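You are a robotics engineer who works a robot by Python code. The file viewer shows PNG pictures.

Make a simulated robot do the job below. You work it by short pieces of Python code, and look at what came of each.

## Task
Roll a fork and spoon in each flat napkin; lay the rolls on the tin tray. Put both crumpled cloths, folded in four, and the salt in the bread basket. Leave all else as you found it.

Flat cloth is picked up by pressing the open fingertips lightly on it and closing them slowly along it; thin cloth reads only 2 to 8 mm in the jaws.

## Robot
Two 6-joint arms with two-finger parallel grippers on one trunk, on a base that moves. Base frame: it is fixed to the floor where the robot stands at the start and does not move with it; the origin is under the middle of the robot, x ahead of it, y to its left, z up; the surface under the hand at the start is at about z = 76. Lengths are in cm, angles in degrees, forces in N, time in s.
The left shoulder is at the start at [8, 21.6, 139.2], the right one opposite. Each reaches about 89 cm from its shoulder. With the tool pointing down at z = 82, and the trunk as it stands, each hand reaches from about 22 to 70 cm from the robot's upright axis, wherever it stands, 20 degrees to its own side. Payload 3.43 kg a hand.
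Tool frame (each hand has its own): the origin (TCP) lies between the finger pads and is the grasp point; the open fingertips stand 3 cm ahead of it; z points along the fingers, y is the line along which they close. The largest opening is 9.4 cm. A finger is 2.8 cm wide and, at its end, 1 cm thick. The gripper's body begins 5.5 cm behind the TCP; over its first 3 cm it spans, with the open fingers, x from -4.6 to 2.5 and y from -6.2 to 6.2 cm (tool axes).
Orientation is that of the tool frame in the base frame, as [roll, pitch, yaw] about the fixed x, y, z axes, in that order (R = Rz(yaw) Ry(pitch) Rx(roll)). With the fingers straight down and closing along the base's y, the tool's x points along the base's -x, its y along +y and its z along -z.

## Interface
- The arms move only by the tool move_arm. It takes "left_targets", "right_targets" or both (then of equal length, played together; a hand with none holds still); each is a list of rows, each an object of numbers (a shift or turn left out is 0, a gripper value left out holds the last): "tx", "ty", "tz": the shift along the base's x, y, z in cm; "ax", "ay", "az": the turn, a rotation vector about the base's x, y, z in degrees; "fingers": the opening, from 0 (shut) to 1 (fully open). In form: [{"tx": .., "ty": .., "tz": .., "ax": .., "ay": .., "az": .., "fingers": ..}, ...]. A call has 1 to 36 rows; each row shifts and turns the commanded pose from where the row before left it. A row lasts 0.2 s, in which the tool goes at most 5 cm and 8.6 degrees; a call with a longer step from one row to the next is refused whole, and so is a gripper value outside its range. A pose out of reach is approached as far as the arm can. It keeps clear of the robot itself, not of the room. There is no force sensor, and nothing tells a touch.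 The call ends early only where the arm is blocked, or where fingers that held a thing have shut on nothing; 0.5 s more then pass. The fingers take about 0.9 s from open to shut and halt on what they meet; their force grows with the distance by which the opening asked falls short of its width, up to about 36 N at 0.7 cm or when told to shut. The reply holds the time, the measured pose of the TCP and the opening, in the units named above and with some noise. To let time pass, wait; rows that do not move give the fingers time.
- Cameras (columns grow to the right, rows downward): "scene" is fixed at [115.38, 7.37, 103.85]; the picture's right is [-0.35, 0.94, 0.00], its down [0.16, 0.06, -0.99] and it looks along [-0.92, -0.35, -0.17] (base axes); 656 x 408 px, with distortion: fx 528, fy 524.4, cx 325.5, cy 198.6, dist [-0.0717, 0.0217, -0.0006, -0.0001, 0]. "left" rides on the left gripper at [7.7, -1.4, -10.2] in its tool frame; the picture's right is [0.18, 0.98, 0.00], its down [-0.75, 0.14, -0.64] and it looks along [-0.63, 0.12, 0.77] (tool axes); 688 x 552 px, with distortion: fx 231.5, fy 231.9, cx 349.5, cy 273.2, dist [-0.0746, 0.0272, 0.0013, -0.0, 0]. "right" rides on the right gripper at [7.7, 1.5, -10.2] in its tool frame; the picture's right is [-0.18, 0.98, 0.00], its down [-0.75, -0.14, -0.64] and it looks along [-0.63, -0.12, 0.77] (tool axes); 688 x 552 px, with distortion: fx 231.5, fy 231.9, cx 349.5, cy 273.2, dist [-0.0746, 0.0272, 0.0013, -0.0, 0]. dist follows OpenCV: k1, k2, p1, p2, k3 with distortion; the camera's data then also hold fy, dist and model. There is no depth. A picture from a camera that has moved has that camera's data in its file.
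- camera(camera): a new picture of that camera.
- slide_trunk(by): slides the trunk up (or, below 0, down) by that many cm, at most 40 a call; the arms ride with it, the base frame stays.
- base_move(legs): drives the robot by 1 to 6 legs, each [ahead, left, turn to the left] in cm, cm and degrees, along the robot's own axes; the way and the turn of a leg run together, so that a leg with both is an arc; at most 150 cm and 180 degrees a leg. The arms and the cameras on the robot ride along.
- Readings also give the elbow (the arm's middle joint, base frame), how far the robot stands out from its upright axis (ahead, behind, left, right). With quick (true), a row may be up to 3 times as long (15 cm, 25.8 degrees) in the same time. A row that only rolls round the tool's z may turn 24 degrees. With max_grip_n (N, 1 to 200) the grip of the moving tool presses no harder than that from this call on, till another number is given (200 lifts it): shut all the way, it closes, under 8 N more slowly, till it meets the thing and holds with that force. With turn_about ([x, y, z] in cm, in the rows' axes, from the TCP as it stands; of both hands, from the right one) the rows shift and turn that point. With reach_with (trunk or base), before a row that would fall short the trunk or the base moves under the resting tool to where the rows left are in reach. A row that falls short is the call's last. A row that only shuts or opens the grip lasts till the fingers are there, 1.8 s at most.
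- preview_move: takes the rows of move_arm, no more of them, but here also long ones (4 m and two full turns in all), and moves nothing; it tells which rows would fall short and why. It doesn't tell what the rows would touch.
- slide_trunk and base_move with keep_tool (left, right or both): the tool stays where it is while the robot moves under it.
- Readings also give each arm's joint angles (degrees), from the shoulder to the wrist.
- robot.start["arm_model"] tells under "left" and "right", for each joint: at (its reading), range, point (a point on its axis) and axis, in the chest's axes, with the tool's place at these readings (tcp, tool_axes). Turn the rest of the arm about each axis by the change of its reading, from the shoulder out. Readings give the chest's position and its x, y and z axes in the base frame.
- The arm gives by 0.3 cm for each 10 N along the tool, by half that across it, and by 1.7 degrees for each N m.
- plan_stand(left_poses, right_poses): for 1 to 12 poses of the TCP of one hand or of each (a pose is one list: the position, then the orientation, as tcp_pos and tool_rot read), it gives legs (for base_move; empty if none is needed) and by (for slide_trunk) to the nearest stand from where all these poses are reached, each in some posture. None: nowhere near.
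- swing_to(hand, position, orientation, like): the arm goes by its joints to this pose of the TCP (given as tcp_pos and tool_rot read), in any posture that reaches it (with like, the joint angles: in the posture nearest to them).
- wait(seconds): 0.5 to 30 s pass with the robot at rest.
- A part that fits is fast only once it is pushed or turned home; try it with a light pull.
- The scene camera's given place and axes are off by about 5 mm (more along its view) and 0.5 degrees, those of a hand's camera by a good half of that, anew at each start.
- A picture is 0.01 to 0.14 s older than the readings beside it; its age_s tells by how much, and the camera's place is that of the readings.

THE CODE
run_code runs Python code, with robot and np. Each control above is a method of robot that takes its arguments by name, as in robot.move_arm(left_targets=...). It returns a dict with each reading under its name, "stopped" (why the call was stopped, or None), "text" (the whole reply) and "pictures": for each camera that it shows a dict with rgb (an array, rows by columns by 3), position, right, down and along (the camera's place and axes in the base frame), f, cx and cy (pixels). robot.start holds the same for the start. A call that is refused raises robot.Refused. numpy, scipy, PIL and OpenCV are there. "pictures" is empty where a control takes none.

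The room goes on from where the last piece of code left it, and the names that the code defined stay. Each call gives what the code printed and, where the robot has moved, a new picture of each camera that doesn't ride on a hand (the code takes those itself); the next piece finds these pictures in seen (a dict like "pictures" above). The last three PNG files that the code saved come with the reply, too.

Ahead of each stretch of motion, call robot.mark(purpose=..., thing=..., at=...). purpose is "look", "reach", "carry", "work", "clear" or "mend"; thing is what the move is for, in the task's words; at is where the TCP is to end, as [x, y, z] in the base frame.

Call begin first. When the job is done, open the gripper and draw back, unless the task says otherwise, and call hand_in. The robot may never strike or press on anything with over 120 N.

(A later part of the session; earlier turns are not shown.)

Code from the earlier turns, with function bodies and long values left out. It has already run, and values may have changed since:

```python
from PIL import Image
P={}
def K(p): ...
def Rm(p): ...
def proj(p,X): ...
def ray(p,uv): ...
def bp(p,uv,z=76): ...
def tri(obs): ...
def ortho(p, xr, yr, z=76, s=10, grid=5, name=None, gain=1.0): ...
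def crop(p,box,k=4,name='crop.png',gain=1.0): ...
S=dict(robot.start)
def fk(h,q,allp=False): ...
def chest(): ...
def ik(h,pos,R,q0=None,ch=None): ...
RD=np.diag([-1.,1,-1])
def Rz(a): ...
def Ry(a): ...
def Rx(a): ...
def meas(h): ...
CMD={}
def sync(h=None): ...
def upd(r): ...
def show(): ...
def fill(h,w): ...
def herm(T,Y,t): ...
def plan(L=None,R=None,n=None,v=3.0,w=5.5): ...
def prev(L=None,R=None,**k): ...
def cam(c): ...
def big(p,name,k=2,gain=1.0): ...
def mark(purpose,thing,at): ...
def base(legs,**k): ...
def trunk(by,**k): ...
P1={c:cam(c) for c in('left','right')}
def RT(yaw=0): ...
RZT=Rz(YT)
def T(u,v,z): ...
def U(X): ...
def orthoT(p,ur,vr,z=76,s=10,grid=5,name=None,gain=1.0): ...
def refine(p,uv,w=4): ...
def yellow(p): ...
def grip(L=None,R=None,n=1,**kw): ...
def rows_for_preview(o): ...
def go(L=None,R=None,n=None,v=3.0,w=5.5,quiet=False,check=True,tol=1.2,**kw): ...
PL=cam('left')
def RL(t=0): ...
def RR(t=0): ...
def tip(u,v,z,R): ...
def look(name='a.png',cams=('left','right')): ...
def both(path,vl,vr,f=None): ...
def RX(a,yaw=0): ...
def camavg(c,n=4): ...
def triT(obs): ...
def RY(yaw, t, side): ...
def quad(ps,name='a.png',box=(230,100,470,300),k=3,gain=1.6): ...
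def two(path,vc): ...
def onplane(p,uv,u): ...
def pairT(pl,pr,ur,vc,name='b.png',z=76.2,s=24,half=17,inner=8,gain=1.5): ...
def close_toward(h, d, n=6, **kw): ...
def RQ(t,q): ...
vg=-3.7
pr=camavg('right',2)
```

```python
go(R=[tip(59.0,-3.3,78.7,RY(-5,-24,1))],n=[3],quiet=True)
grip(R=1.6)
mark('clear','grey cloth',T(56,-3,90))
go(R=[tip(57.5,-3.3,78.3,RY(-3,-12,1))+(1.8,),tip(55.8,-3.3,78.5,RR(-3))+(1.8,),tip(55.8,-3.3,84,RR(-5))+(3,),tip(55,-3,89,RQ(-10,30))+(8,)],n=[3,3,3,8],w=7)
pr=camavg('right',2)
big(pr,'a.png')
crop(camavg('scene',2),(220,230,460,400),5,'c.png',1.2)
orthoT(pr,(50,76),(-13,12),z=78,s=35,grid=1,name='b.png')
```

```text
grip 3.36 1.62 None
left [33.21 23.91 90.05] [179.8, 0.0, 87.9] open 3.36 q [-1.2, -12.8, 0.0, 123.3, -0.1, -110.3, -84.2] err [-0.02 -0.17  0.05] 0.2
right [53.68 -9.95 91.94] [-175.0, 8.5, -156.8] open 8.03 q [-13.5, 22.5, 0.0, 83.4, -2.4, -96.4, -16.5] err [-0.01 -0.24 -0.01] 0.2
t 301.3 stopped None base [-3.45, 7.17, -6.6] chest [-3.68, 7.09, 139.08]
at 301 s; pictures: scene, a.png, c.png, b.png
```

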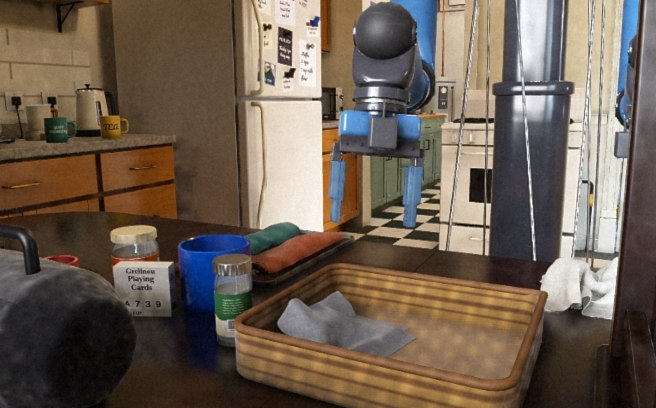

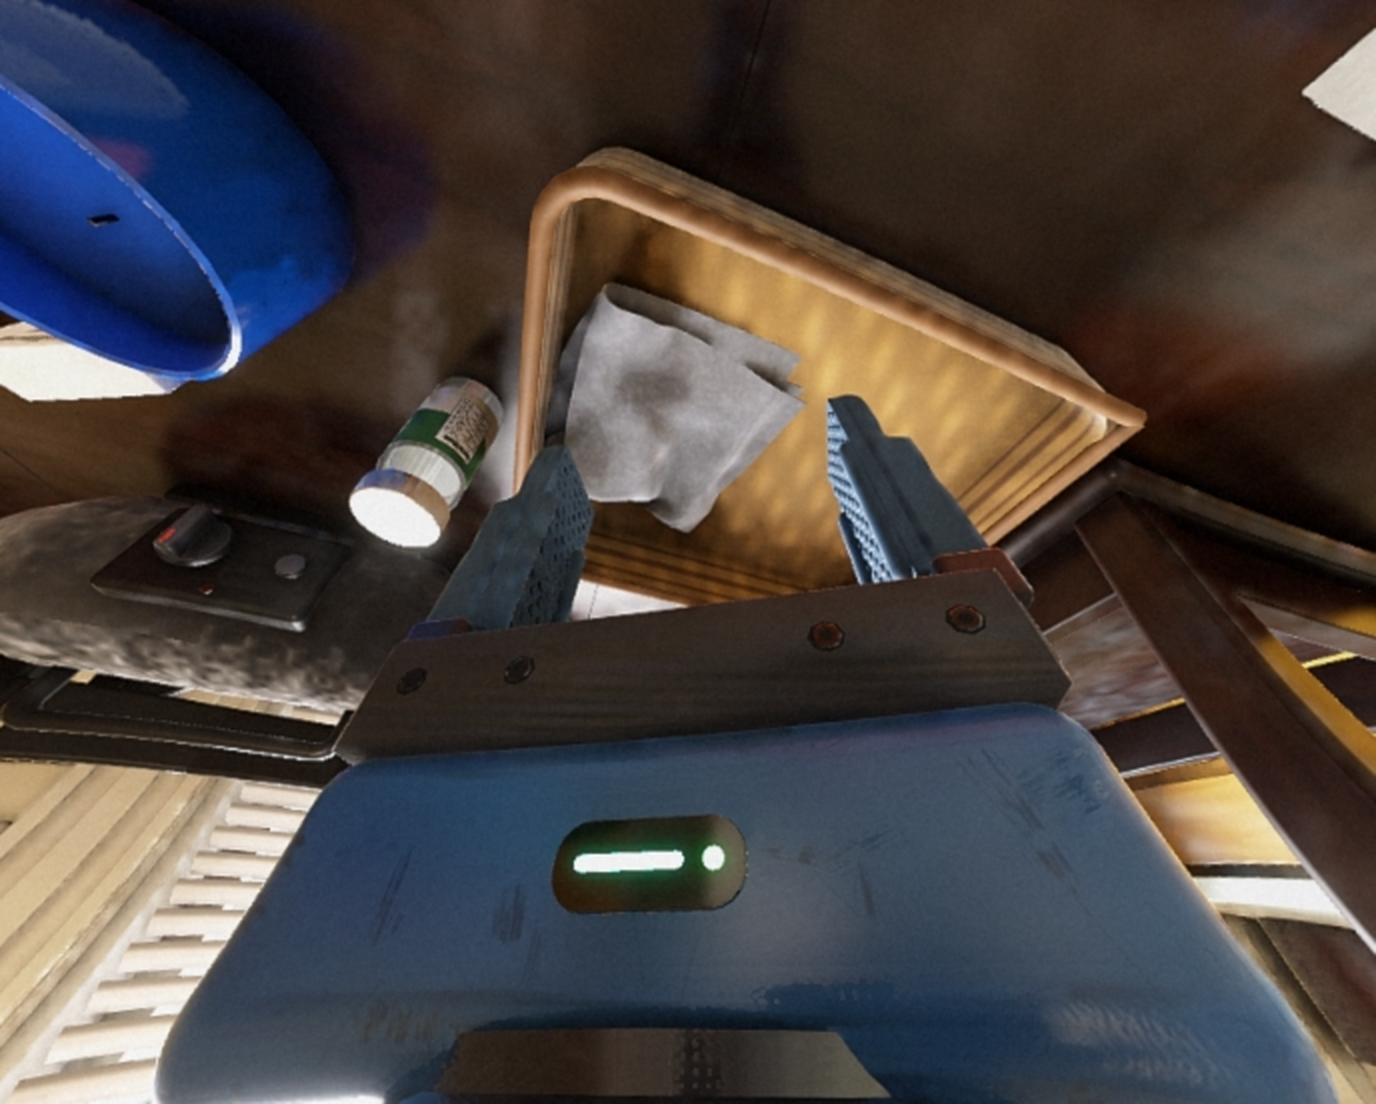

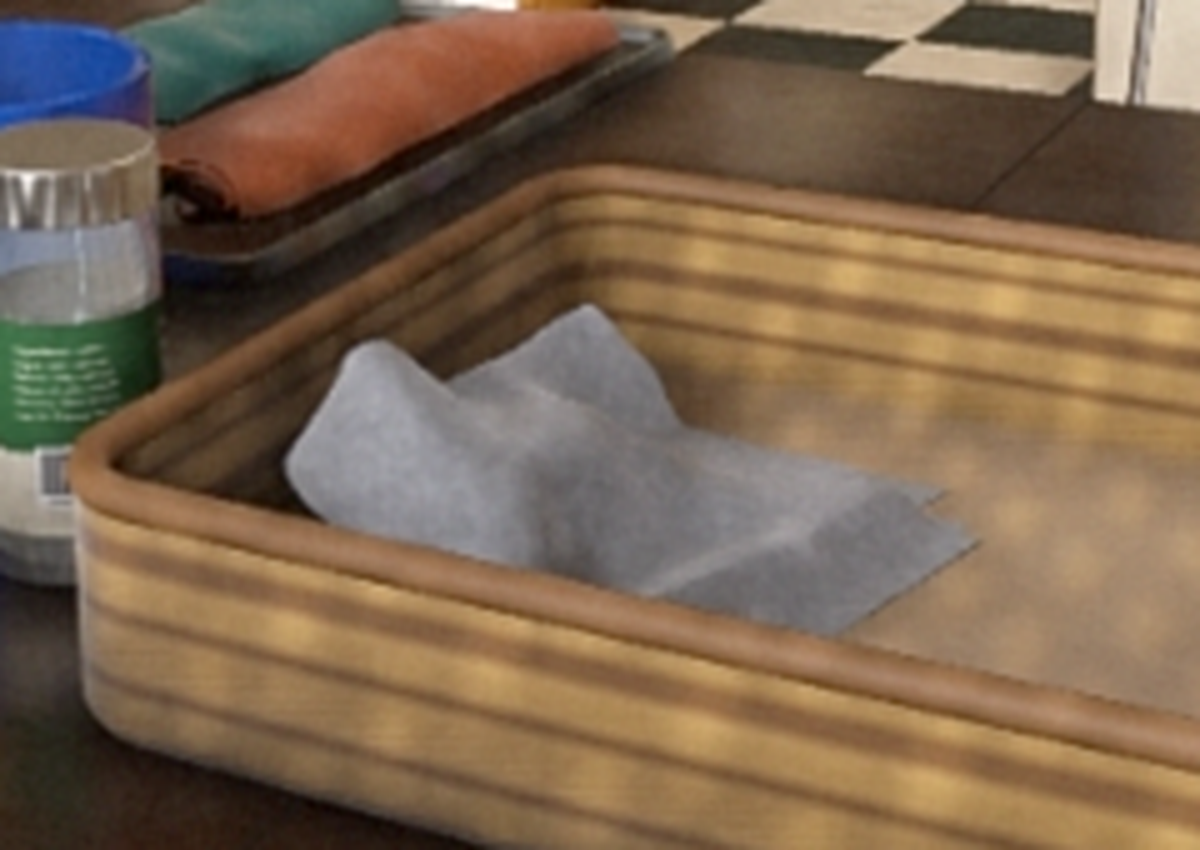

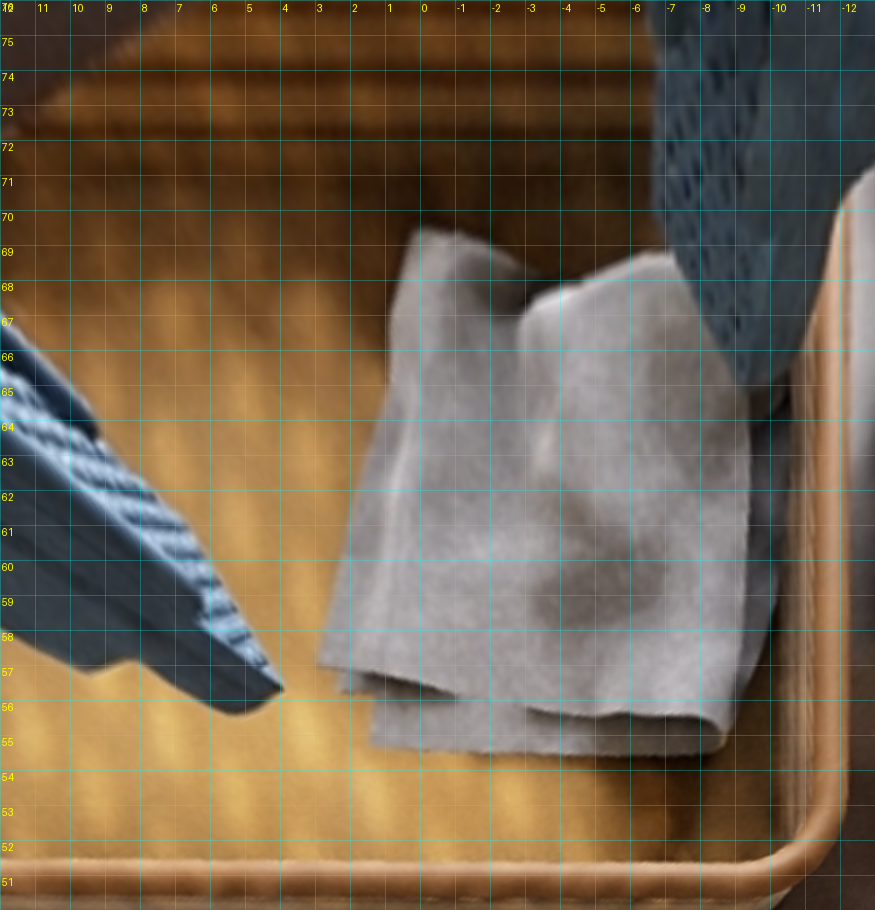

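```python
ps=cam('scene')
def onv(p,uv,v):
    d=ray(p,[uv])[0]@RZT; o=p['position']@RZT; return np.round(o+d*(v-o[1])/d[1],1)
for v in(-7,-8,-9): print(v,onv(ps,(296,298.4),v),onv(ps,(337.6,291),v))
# salt: lid centre from three views
print('lid',triT([(pr,(398/2,515/2)),(P['left'],(174/2,406/2)),(ps,(231.8,258.7))]))
for z in(86,87,88):
    print(z,U(bp(pr,[(199,257.5)],z)),U(bp(P['left'],[(87,203)],z)))
crop(pr,(160,170,270,290),8,'a.png')
crop(P1['right'],(480,200,688,400),5,'b.png',1.2)
```

```text
-7 [66.  -7.  82.9] [55.6 -7.  80.5]
-8 [64.4 -8.  82.2] [53.6 -8.  79.6]
-9 [62.7 -9.  81.4] [51.6 -9.  78.8]
lid (array([ 65.67, -15.93,  86.13]), [array([-4.8,  3.2]), array([ 4.6, -1.7]), array([0.8, 0.8])])
86 [[ 65.21 -15.43  86.  ]] [[ 66.18 -16.58  86.  ]]
87 [[ 63.86 -14.77  87.  ]] [[ 65.42 -15.52  87.  ]]
88 [[ 62.5  -14.11  88.  ]] [[ 64.66 -14.48  88.  ]]
at 301 s; pictures: a.png, b.png
```

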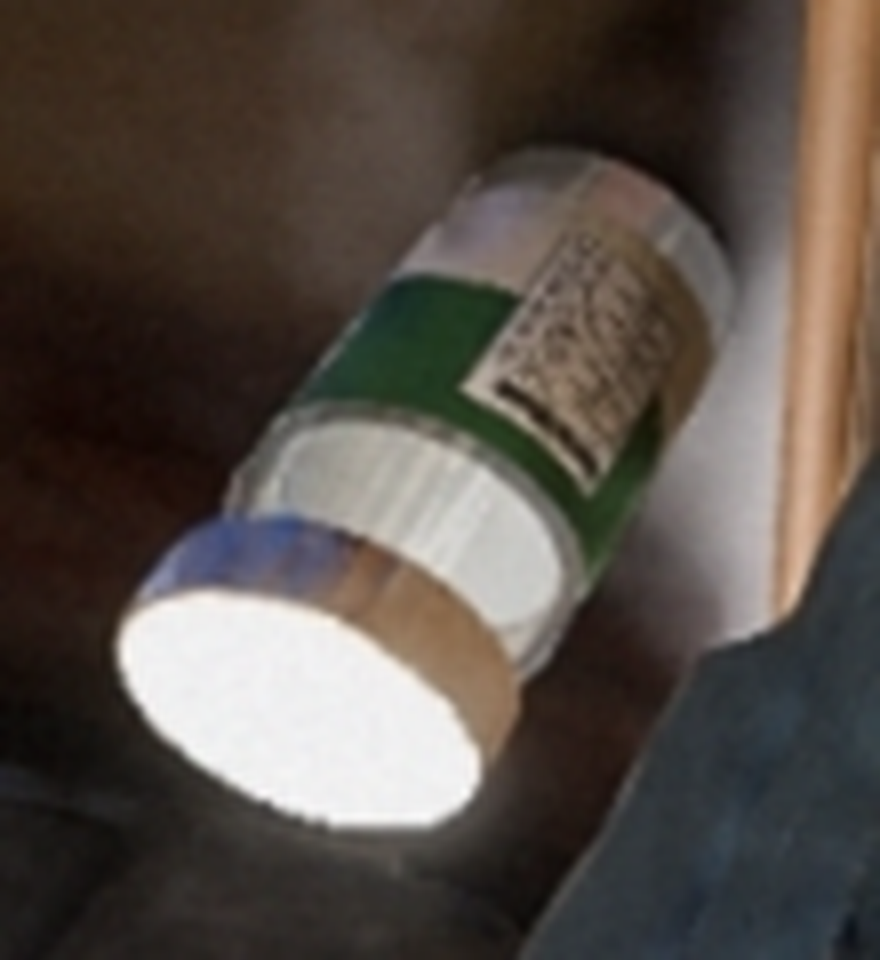

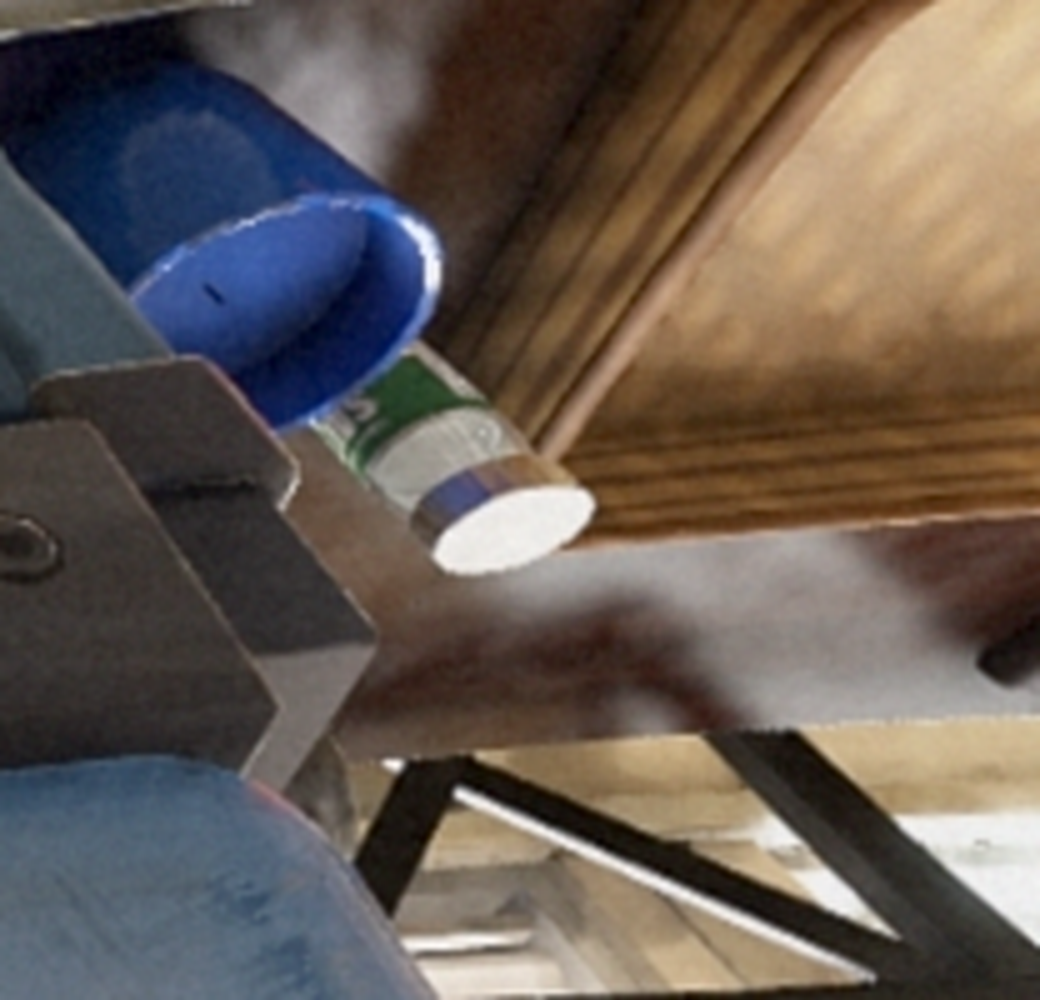

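```python
RP=RZT@Rx(-7)@Ry(-17)@RD
RP2=RZT@Rx(-5)@Ry(-4)@RD
mark('work','grey cloth',T(65,-6.5,80.8))
go(R=[tip(62.3,-6.6,84.5,RP)+(0.6,),tip(63.6,-6.9,80,RP),tip(65.6,-6.9,77.95,RP)],n=[7,3,4],w=7)
p0=cam('right'); s0=cam('scene')
go(R=[tip(65,-6.8,82,RP),tip(57.2,-6.6,82.5,RP2),tip(56.6,-6.9,77.65,RP2)],n=[3,4,4])
p1=cam('right')
mark('clear','grey cloth',T(50,-2,92))
go(R=[tip(56.6,-6.6,84,RP2),tip(52,-3,89,RQ(-8,30))+(5,)],n=[3,6],w=7)
pr=camavg('right',2)
Image.fromarray(np.hstack([p0['rgb'],p1['rgb']])).save('a.png')
crop(camavg('scene',2),(220,230,460,400),5,'c.png',1.2)
orthoT(pr,(50,76),(-13,12),z=78,s=35,grid=1,name='b.png')
```

```text
left [33.23 23.91 90.04] [179.8, 0.0, 87.9] open 3.36 q [-1.2, -12.8, 0.0, 123.3, -0.1, -110.3, -84.2] err [-0.   -0.17  0.04] 0.2
right [ 63.4  -14.76  80.86] [-172.6, 16.7, 174.9] open 0.0 q [-10.5, 45.8, 0.0, 20.5, -12.6, -51.6, 16.6] err [-0.02 -0.26  0.06] 0.2
t 304.8 stopped None base [-3.45, 7.17, -6.6] chest [-3.65, 7.1, 139.08]
left [33.22 23.91 90.04] [179.8, 0.0, 87.9] open 3.36 q [-1.2, -12.8, 0.0, 123.3, -0.1, -110.3, -84.2] err [-0.01 -0.17  0.04] 0.2
right [ 55.17 -13.77  80.61] [-174.7, 4.0, 173.2] open 0.57 q [-10.6, 30.5, 0.0, 50.3, -6.1, -77.8, 11.9] err [ 0.03 -0.21 -0.02] 0.3
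t 307.7 stopped None base [-3.45, 7.17, -6.6] chest [-3.66, 7.09, 139.08]
left [33.21 23.91 90.05] [179.8, 0.0, 87.9] open 3.36 q [-1.2, -12.8, 0.0, 123.3, -0.1, -110.3, -84.2] err [-0.02 -0.17  0.05] 0.2
right [50.81 -9.59 92.06] [-175.9, 6.9, -156.7] open 4.96 q [-14.2, 19.0, 0.0, 89.0, -2.1, -100.4, -16.1] err [-0.01 -0.24  0.09] 0.2
t 309.8 stopped None base [-3.45, 7.17, -6.6] chest [-3.69, 7.1, 139.08]
at 310 s; pictures: scene, a.png, c.png, b.png
```

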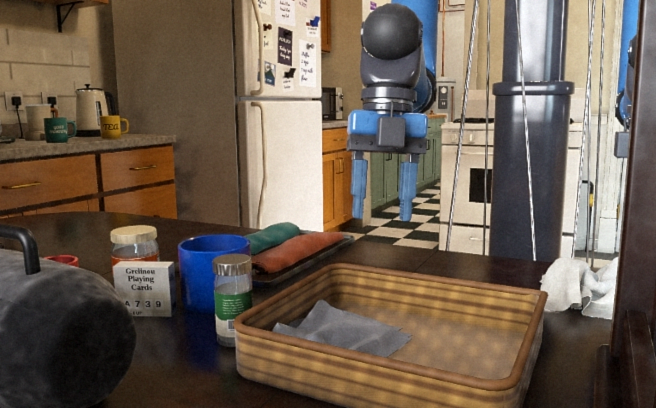

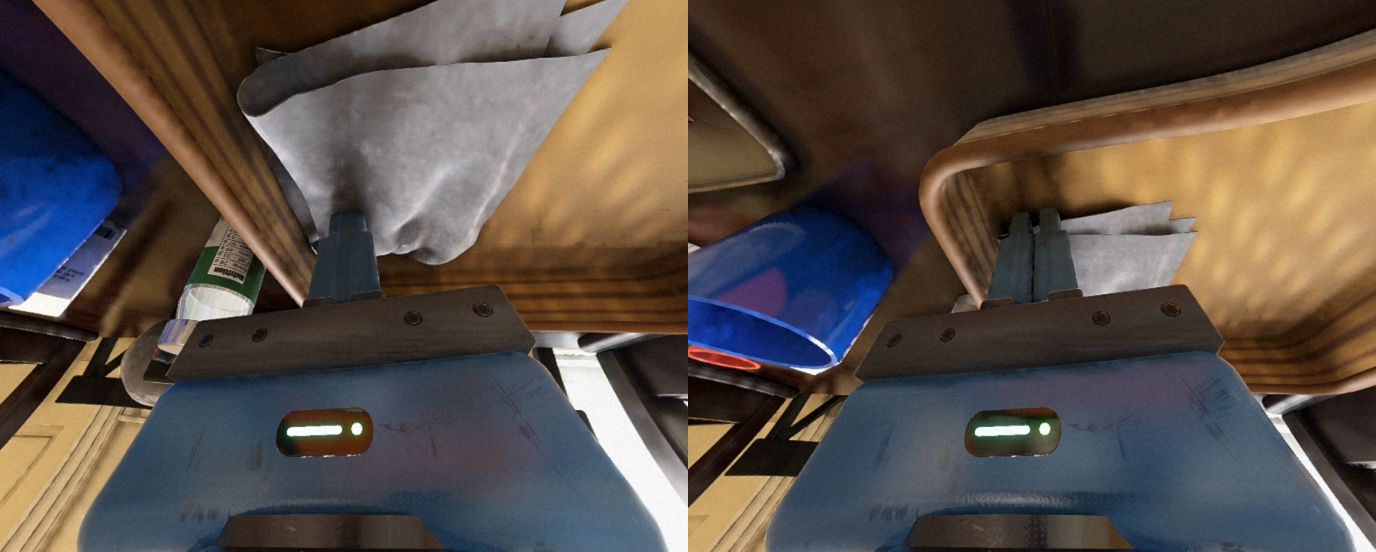

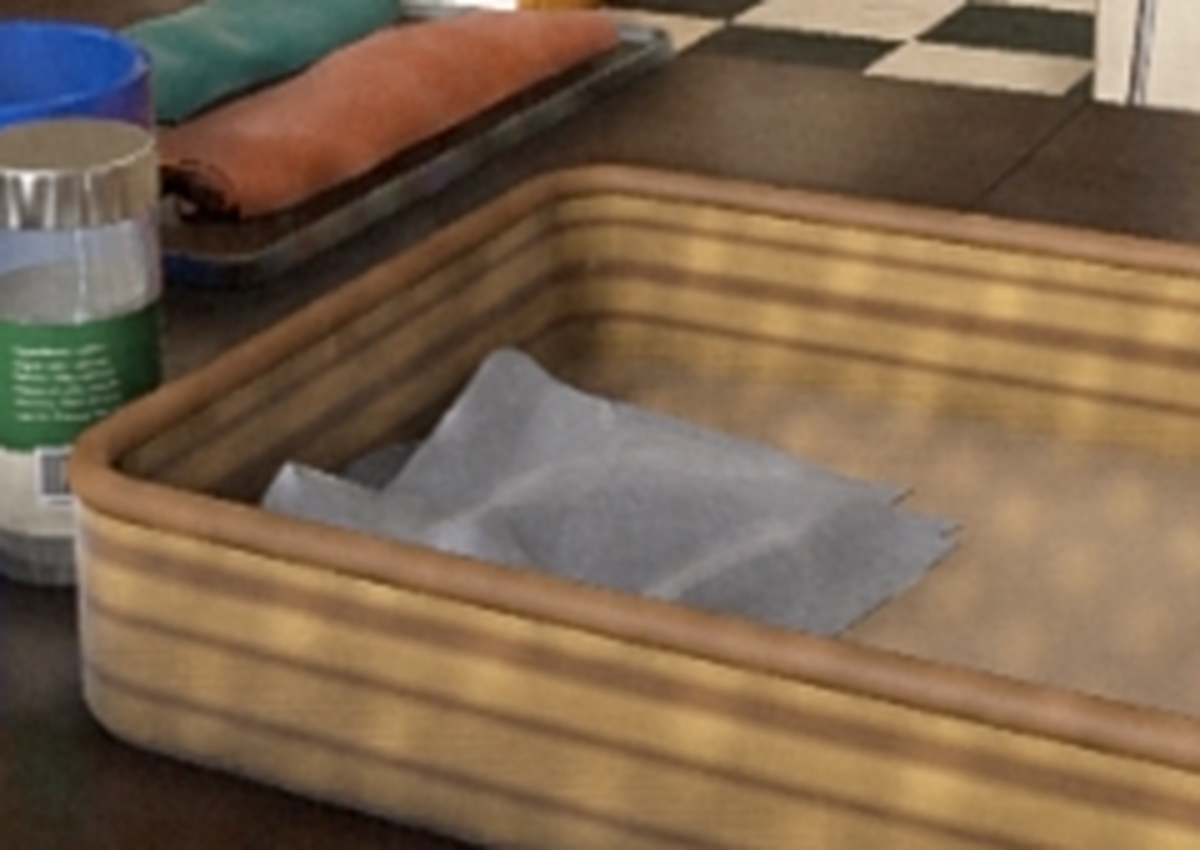

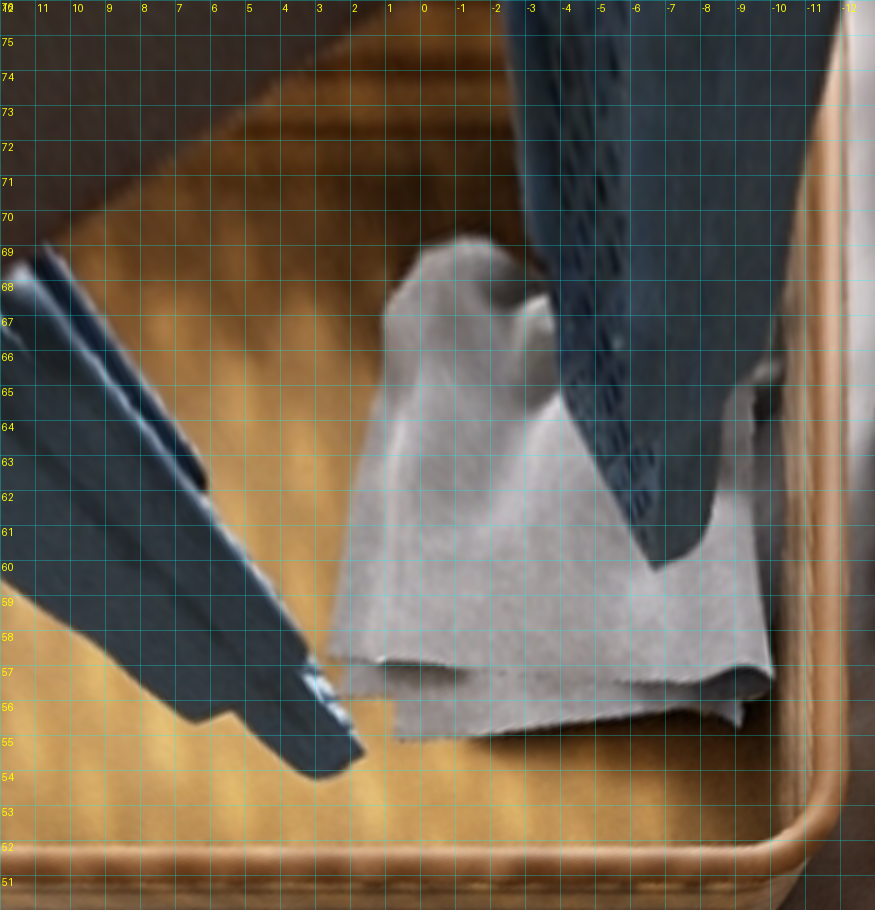

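```python
PW1=camavg('left',3)
crop(PL,(335,50,570,230),5,'a.png',0.8)
crop(PW1,(280,165,470,310),6,'b.png',0.8)
crop(P1['left'],(480,0,688,130),6,'c.png',0.6)
```

```text
at 310 s; pictures: a.png, b.png, c.png
```

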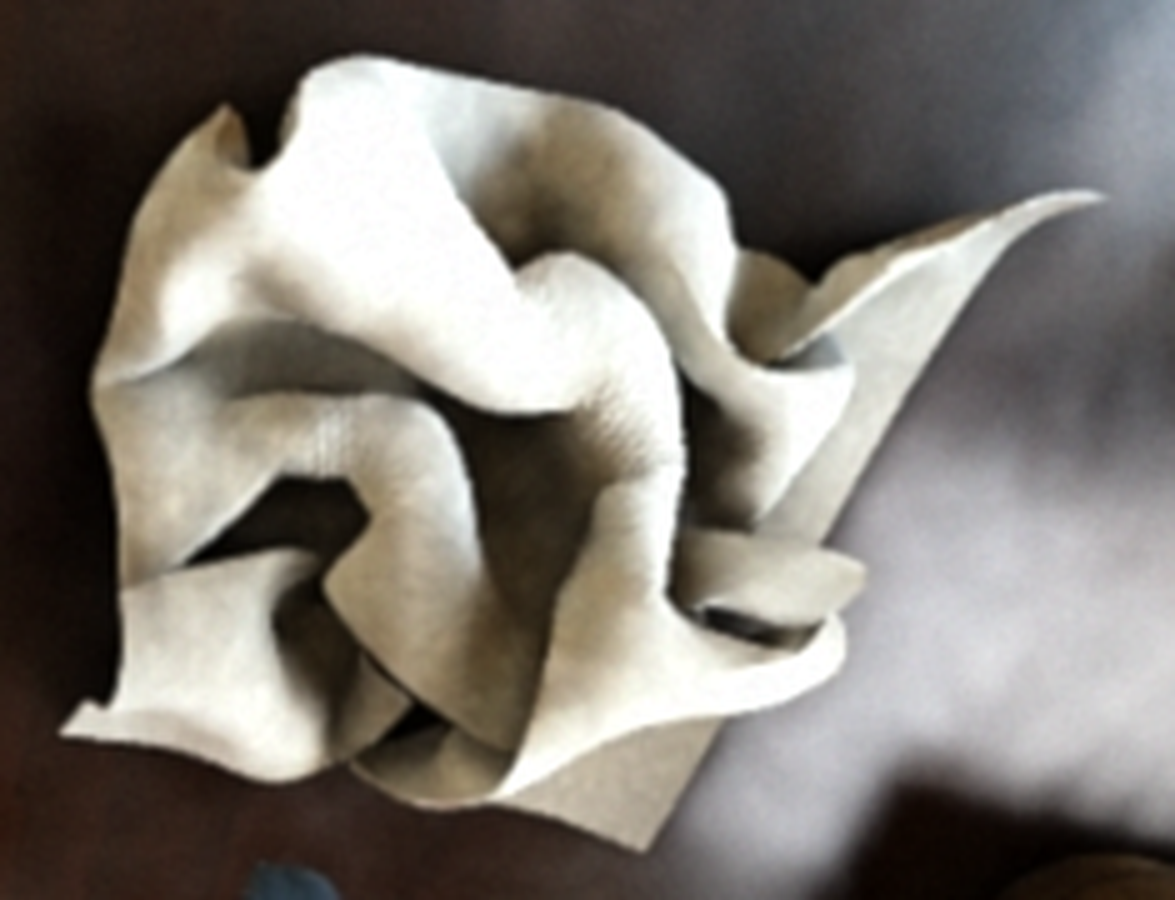

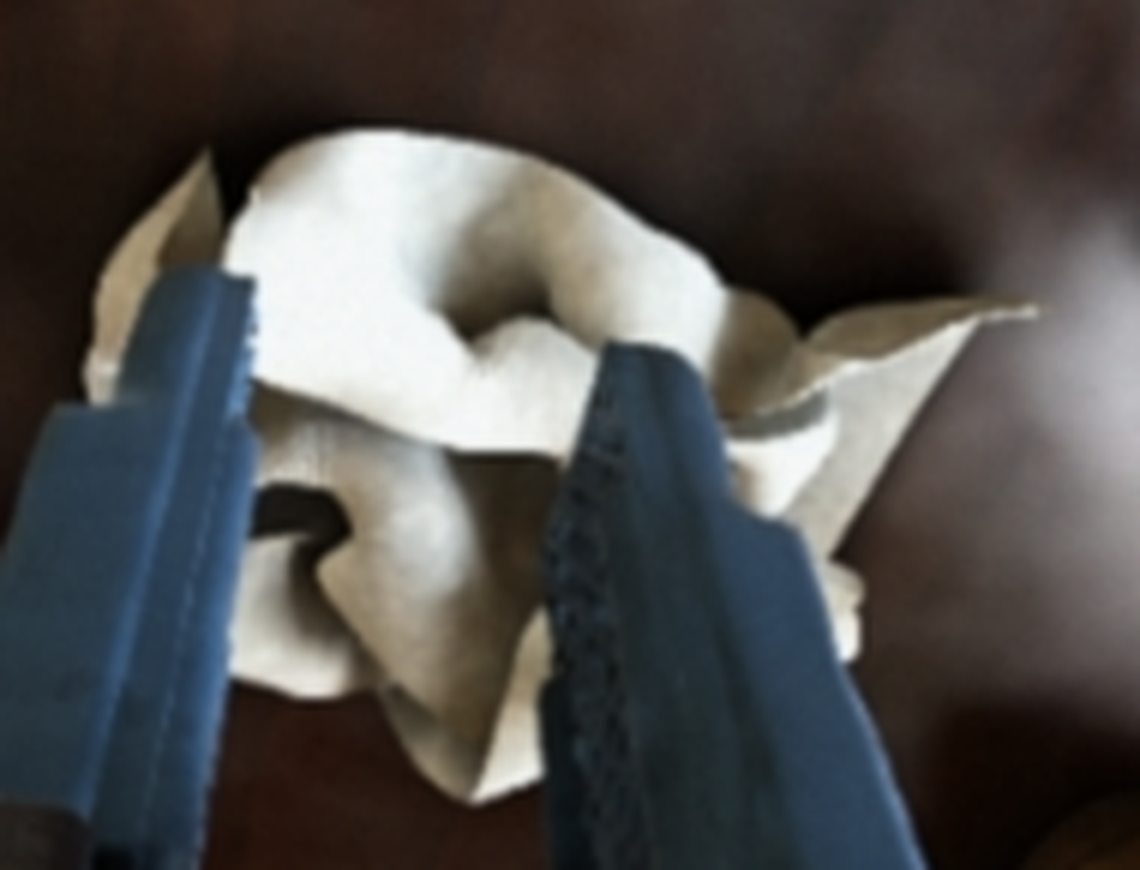

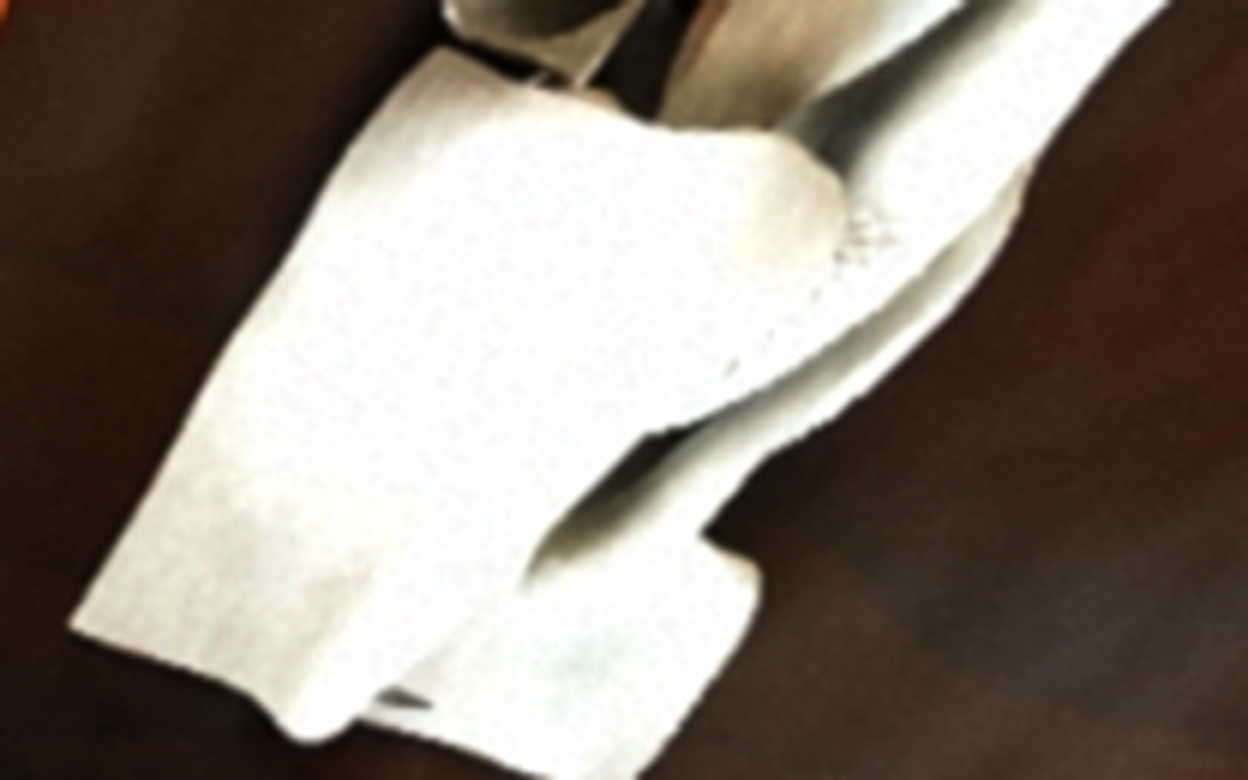

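```python
print('FR',triT([(PL,(464,220.6)),(P1['left'],(491.3,104.5))]),U(bp(PL,[(463.5,220.1)],76.1)),U(bp(P1['left'],[(490.8,104)],76.1)))
print('FL',triT([(PL,(556,89.8)),(PW1,(453,217)),(P['left'],(554,78.5))]))
mark('reach','white cloth',T(39.5,15.5,79))
go(R=[(T(44,9,88),RT(70),3.6),tip(40.0,14.8,79.5,RR())+(3.4,)],L=[(T(34,31,90),RL()),(T(38,34,89),RL())],n=[7,5],w=7)
pr=camavg('right',2); pl=camavg('left',2)
Image.fromarray(np.hstack([pl['rgb'],pr['rgb']])).save('a.png')
orthoT(pr,(32,46),(8,24),z=76.1,s=50,grid=1,name='b.png',gain=0.8)
```

```text
FR (array([40.74, 14.36, 76.25]), [array([-1.5,  0.4]), array([0.3, 1.4])]) [[41.01 14.38 76.1 ]] [[40.59 14.31 76.1 ]]
FL (array([41.43, 27.78, 77.86]), [array([-4. ,  2.1]), array([0.5, 0.4]), array([1. , 1.7])])
left [41.89 28.85 89.04] [179.9, 0.1, 83.0] open 3.36 q [8.9, 0.2, 0.0, 108.5, 0.1, -108.7, -99.1] err [-0.02 -0.19  0.04] 0.2
right [41.5   9.56 82.52] [-179.9, -0.3, -97.3] open 3.57 q [-38.8, 18.6, 0.0, 72.8, -0.3, -91.6, -50.6] err [-0.02 -0.18  0.02] 0.4
t 312.6 stopped None base [-3.45, 7.17, -6.6] chest [-3.67, 7.09, 139.08]
at 313 s; pictures: scene, a.png, b.png
```

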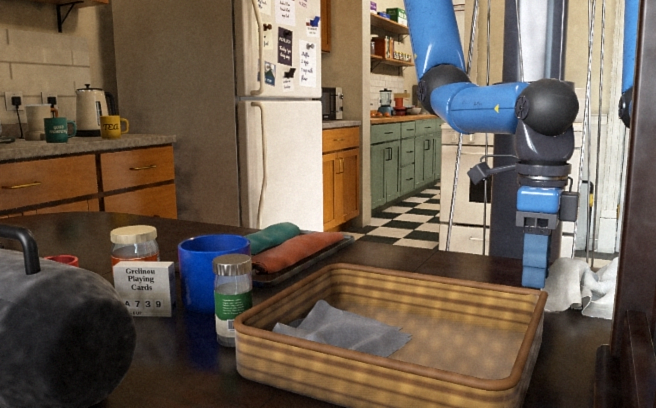

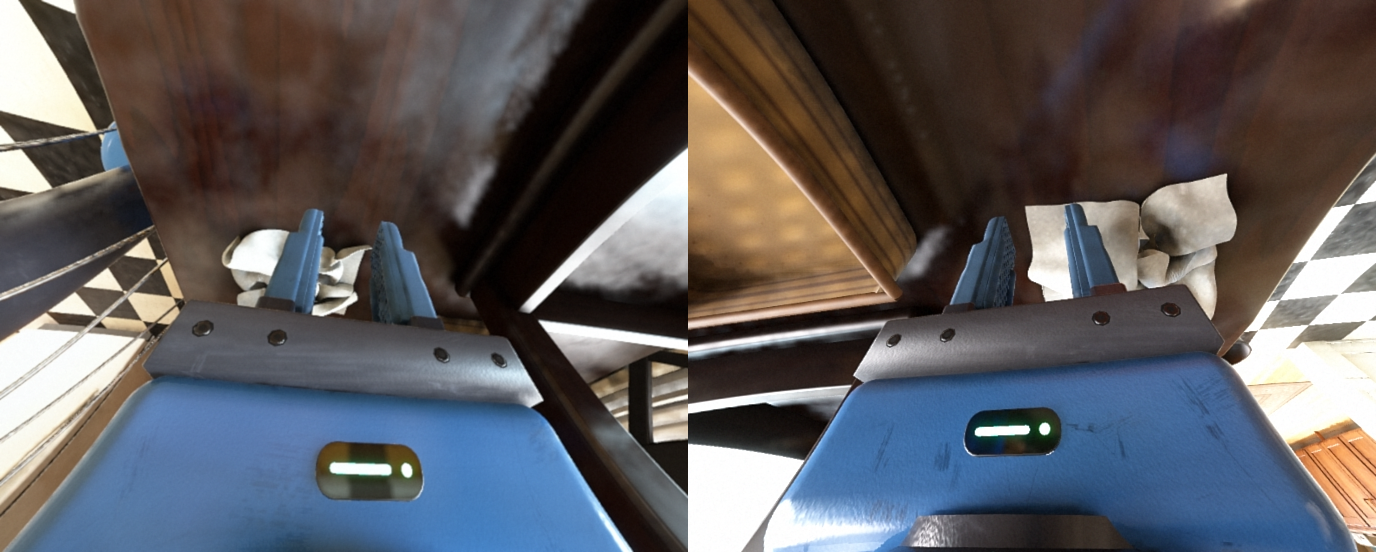

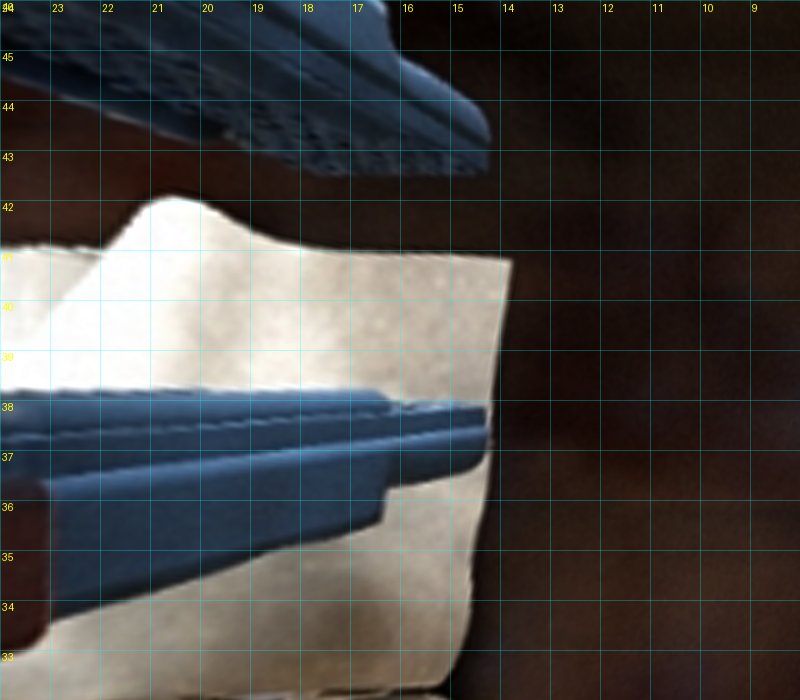

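```python
for h in('left','right'): CMD[h][0]=CMD[h][0]+np.array([0,-0.18,0])
a=RY(-3,0.8,1)
go(R=[tip(39.3,15.6,77.2,a)+(3.5,),tip(39.3,15.6,75.88,a)],n=[3,2])
r0=cam('right')
grip(R=0,n=3,max_grip_n=25)
r1=cam('right')
Image.fromarray(np.hstack([crop(p,(230,100,470,300),3,'a.png',0.8) for p in(r0,r1)])).save('a.png')
assert S['right_opening']>0.05
mark('work','white cloth',T(42,1,80))
go(R=[tip(39.8,13,76.9,RR()),tip(42,0,76.9,RR())],L=[(T(38,31,88),),(T(40,25,87),RL(),3.5)],n=[3,8])
pr=camavg('right',2); pl=camavg('left',2)
big(pl,'c.png',gain=0.9)
orthoT(pl,(22,50),(0,32),z=76.3,s=32,grid=2,name='b.png',gain=0.8)
```

```text
left [41.9  28.88 89.04] [179.9, 0.1, 83.1] open 3.36 q [8.9, 0.2, 0.0, 108.5, 0.1, -108.6, -99.1] err [-0.01  0.02  0.04] 0.2
right [41.01 10.63 79.17] [179.6, 0.0, -100.0] open 3.25 q [-40.0, 20.0, 0.0, 64.7, 0.2, -85.0, -46.7] err [0.04 0.01 0.29] 0.4
t 314.3 stopped None base [-3.45, 7.17, -6.6] chest [-3.7, 7.1, 139.08]
grip 3.36 0.18 None
left [42.75 19.93 87.06] [179.9, 0.1, 83.0] open 3.36 q [-5.2, 2.2, 0.0, 102.7, 0.1, -104.7, -85.0] err [-0.03  0.07  0.06] 0.2
right [41.66 -5.21 79.88] [180.0, 0.0, -97.1] open 0.18 q [-20.9, 9.1, 0.0, 81.3, 0.0, -90.4, -68.8] err [-0.02 -0.02 -0.02] 0.0
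t 319.7 stopped None base [-3.45, 7.17, -6.6] chest [-3.67, 7.09, 139.08]
at 320 s; pictures: scene, a.png, c.png, b.png
```

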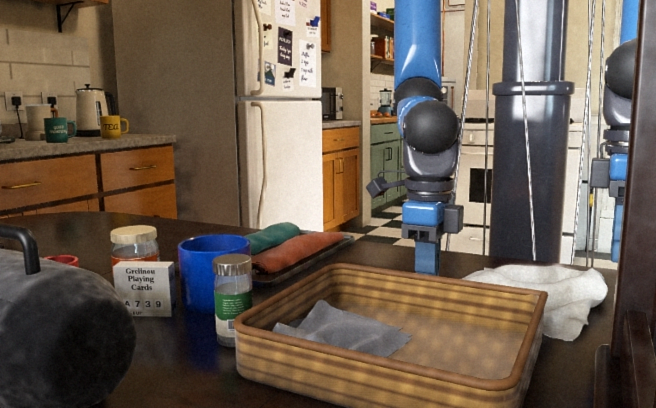

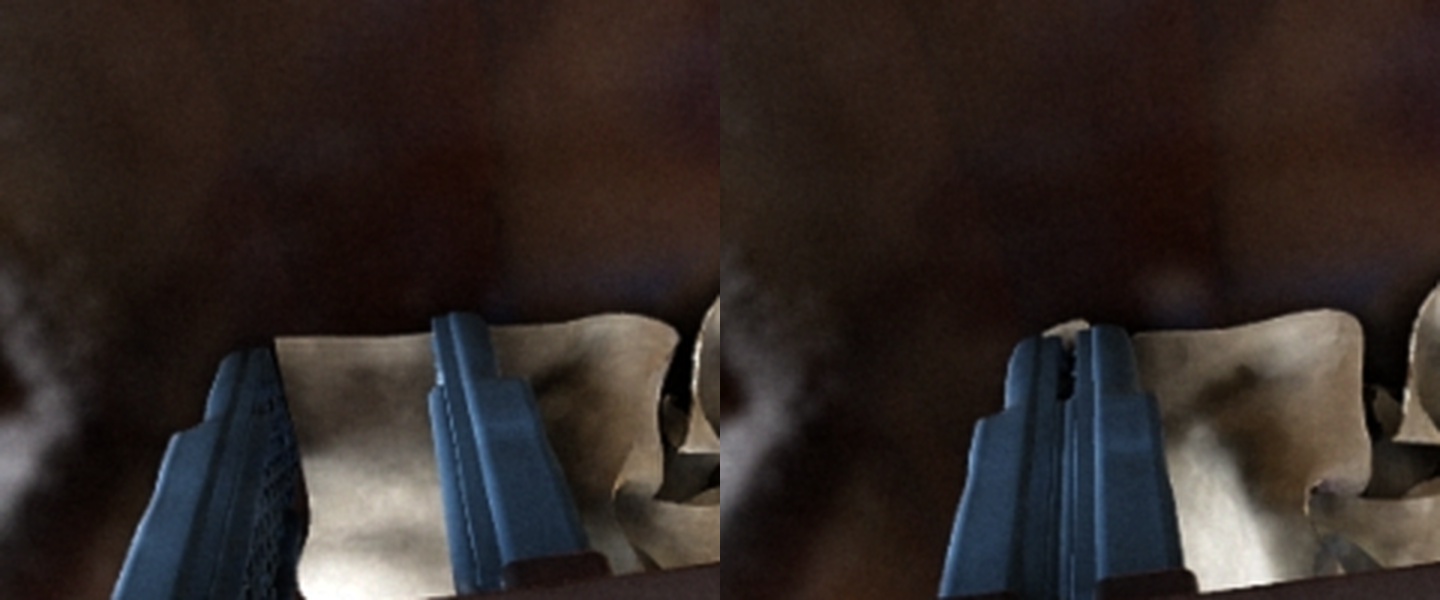

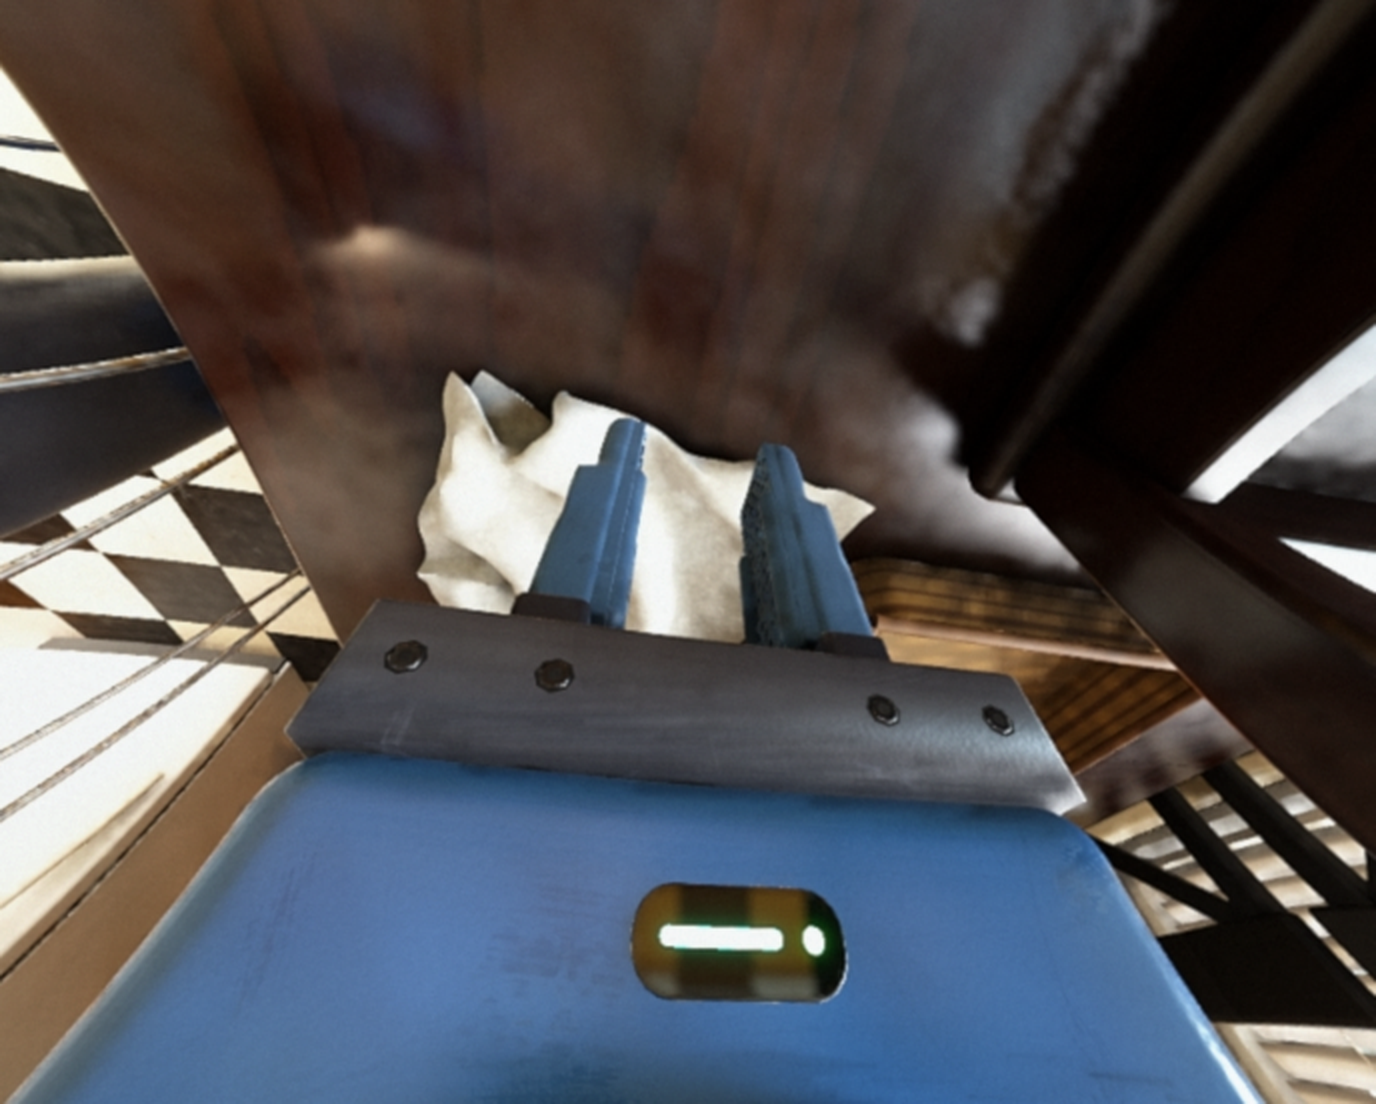

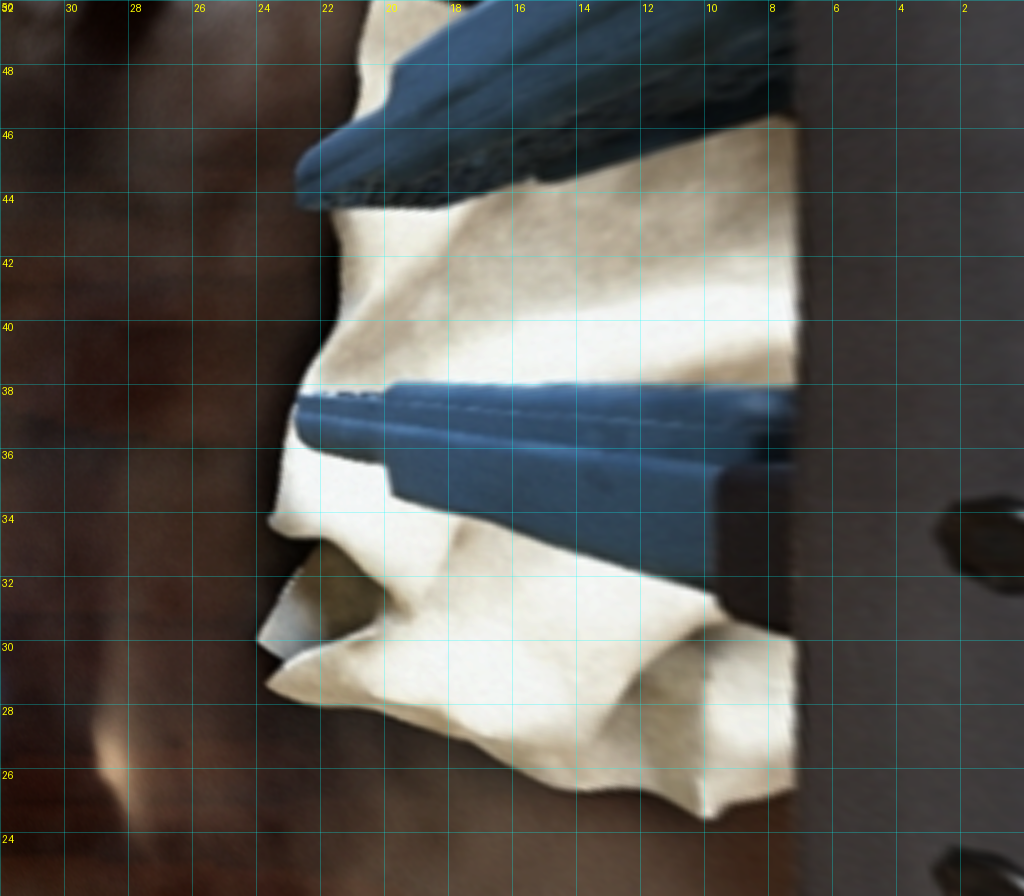

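```python
go(R=[tip(32,-7,76.9,RY(15,0,1))],L=[(T(41,18,88),RT(-75),3.5)],n=[8])
pr=camavg('right',2); pl=camavg('left',2)
big(pl,'c.png',gain=0.9)
orthoT(pl,(22,52),(-4,28),z=76.2,s=32,grid=2,name='b.png',gain=0.8)
crop(camavg('scene',2),(400,220,620,340),5,'a.png',0.9)
```

```text
left [42.83 12.88 88.04] [179.7, 0.1, 98.0] open 3.36 q [-15.5, 5.7, 0.0, 100.3, -0.1, -105.6, -59.8] err [-0.08  0.09  0.04] 0.3
right [ 30.87 -10.95  79.91] [-179.9, -0.2, -82.2] open 0.16 q [-15.2, -9.7, 0.0, 102.2, -0.2, -92.4, -89.3] err [-0.02 -0.05  0.01] 0.2
t 321.8 stopped None base [-3.45, 7.17, -6.6] chest [-3.7, 7.11, 139.08]
at 322 s; pictures: scene, c.png, b.png, a.png
```

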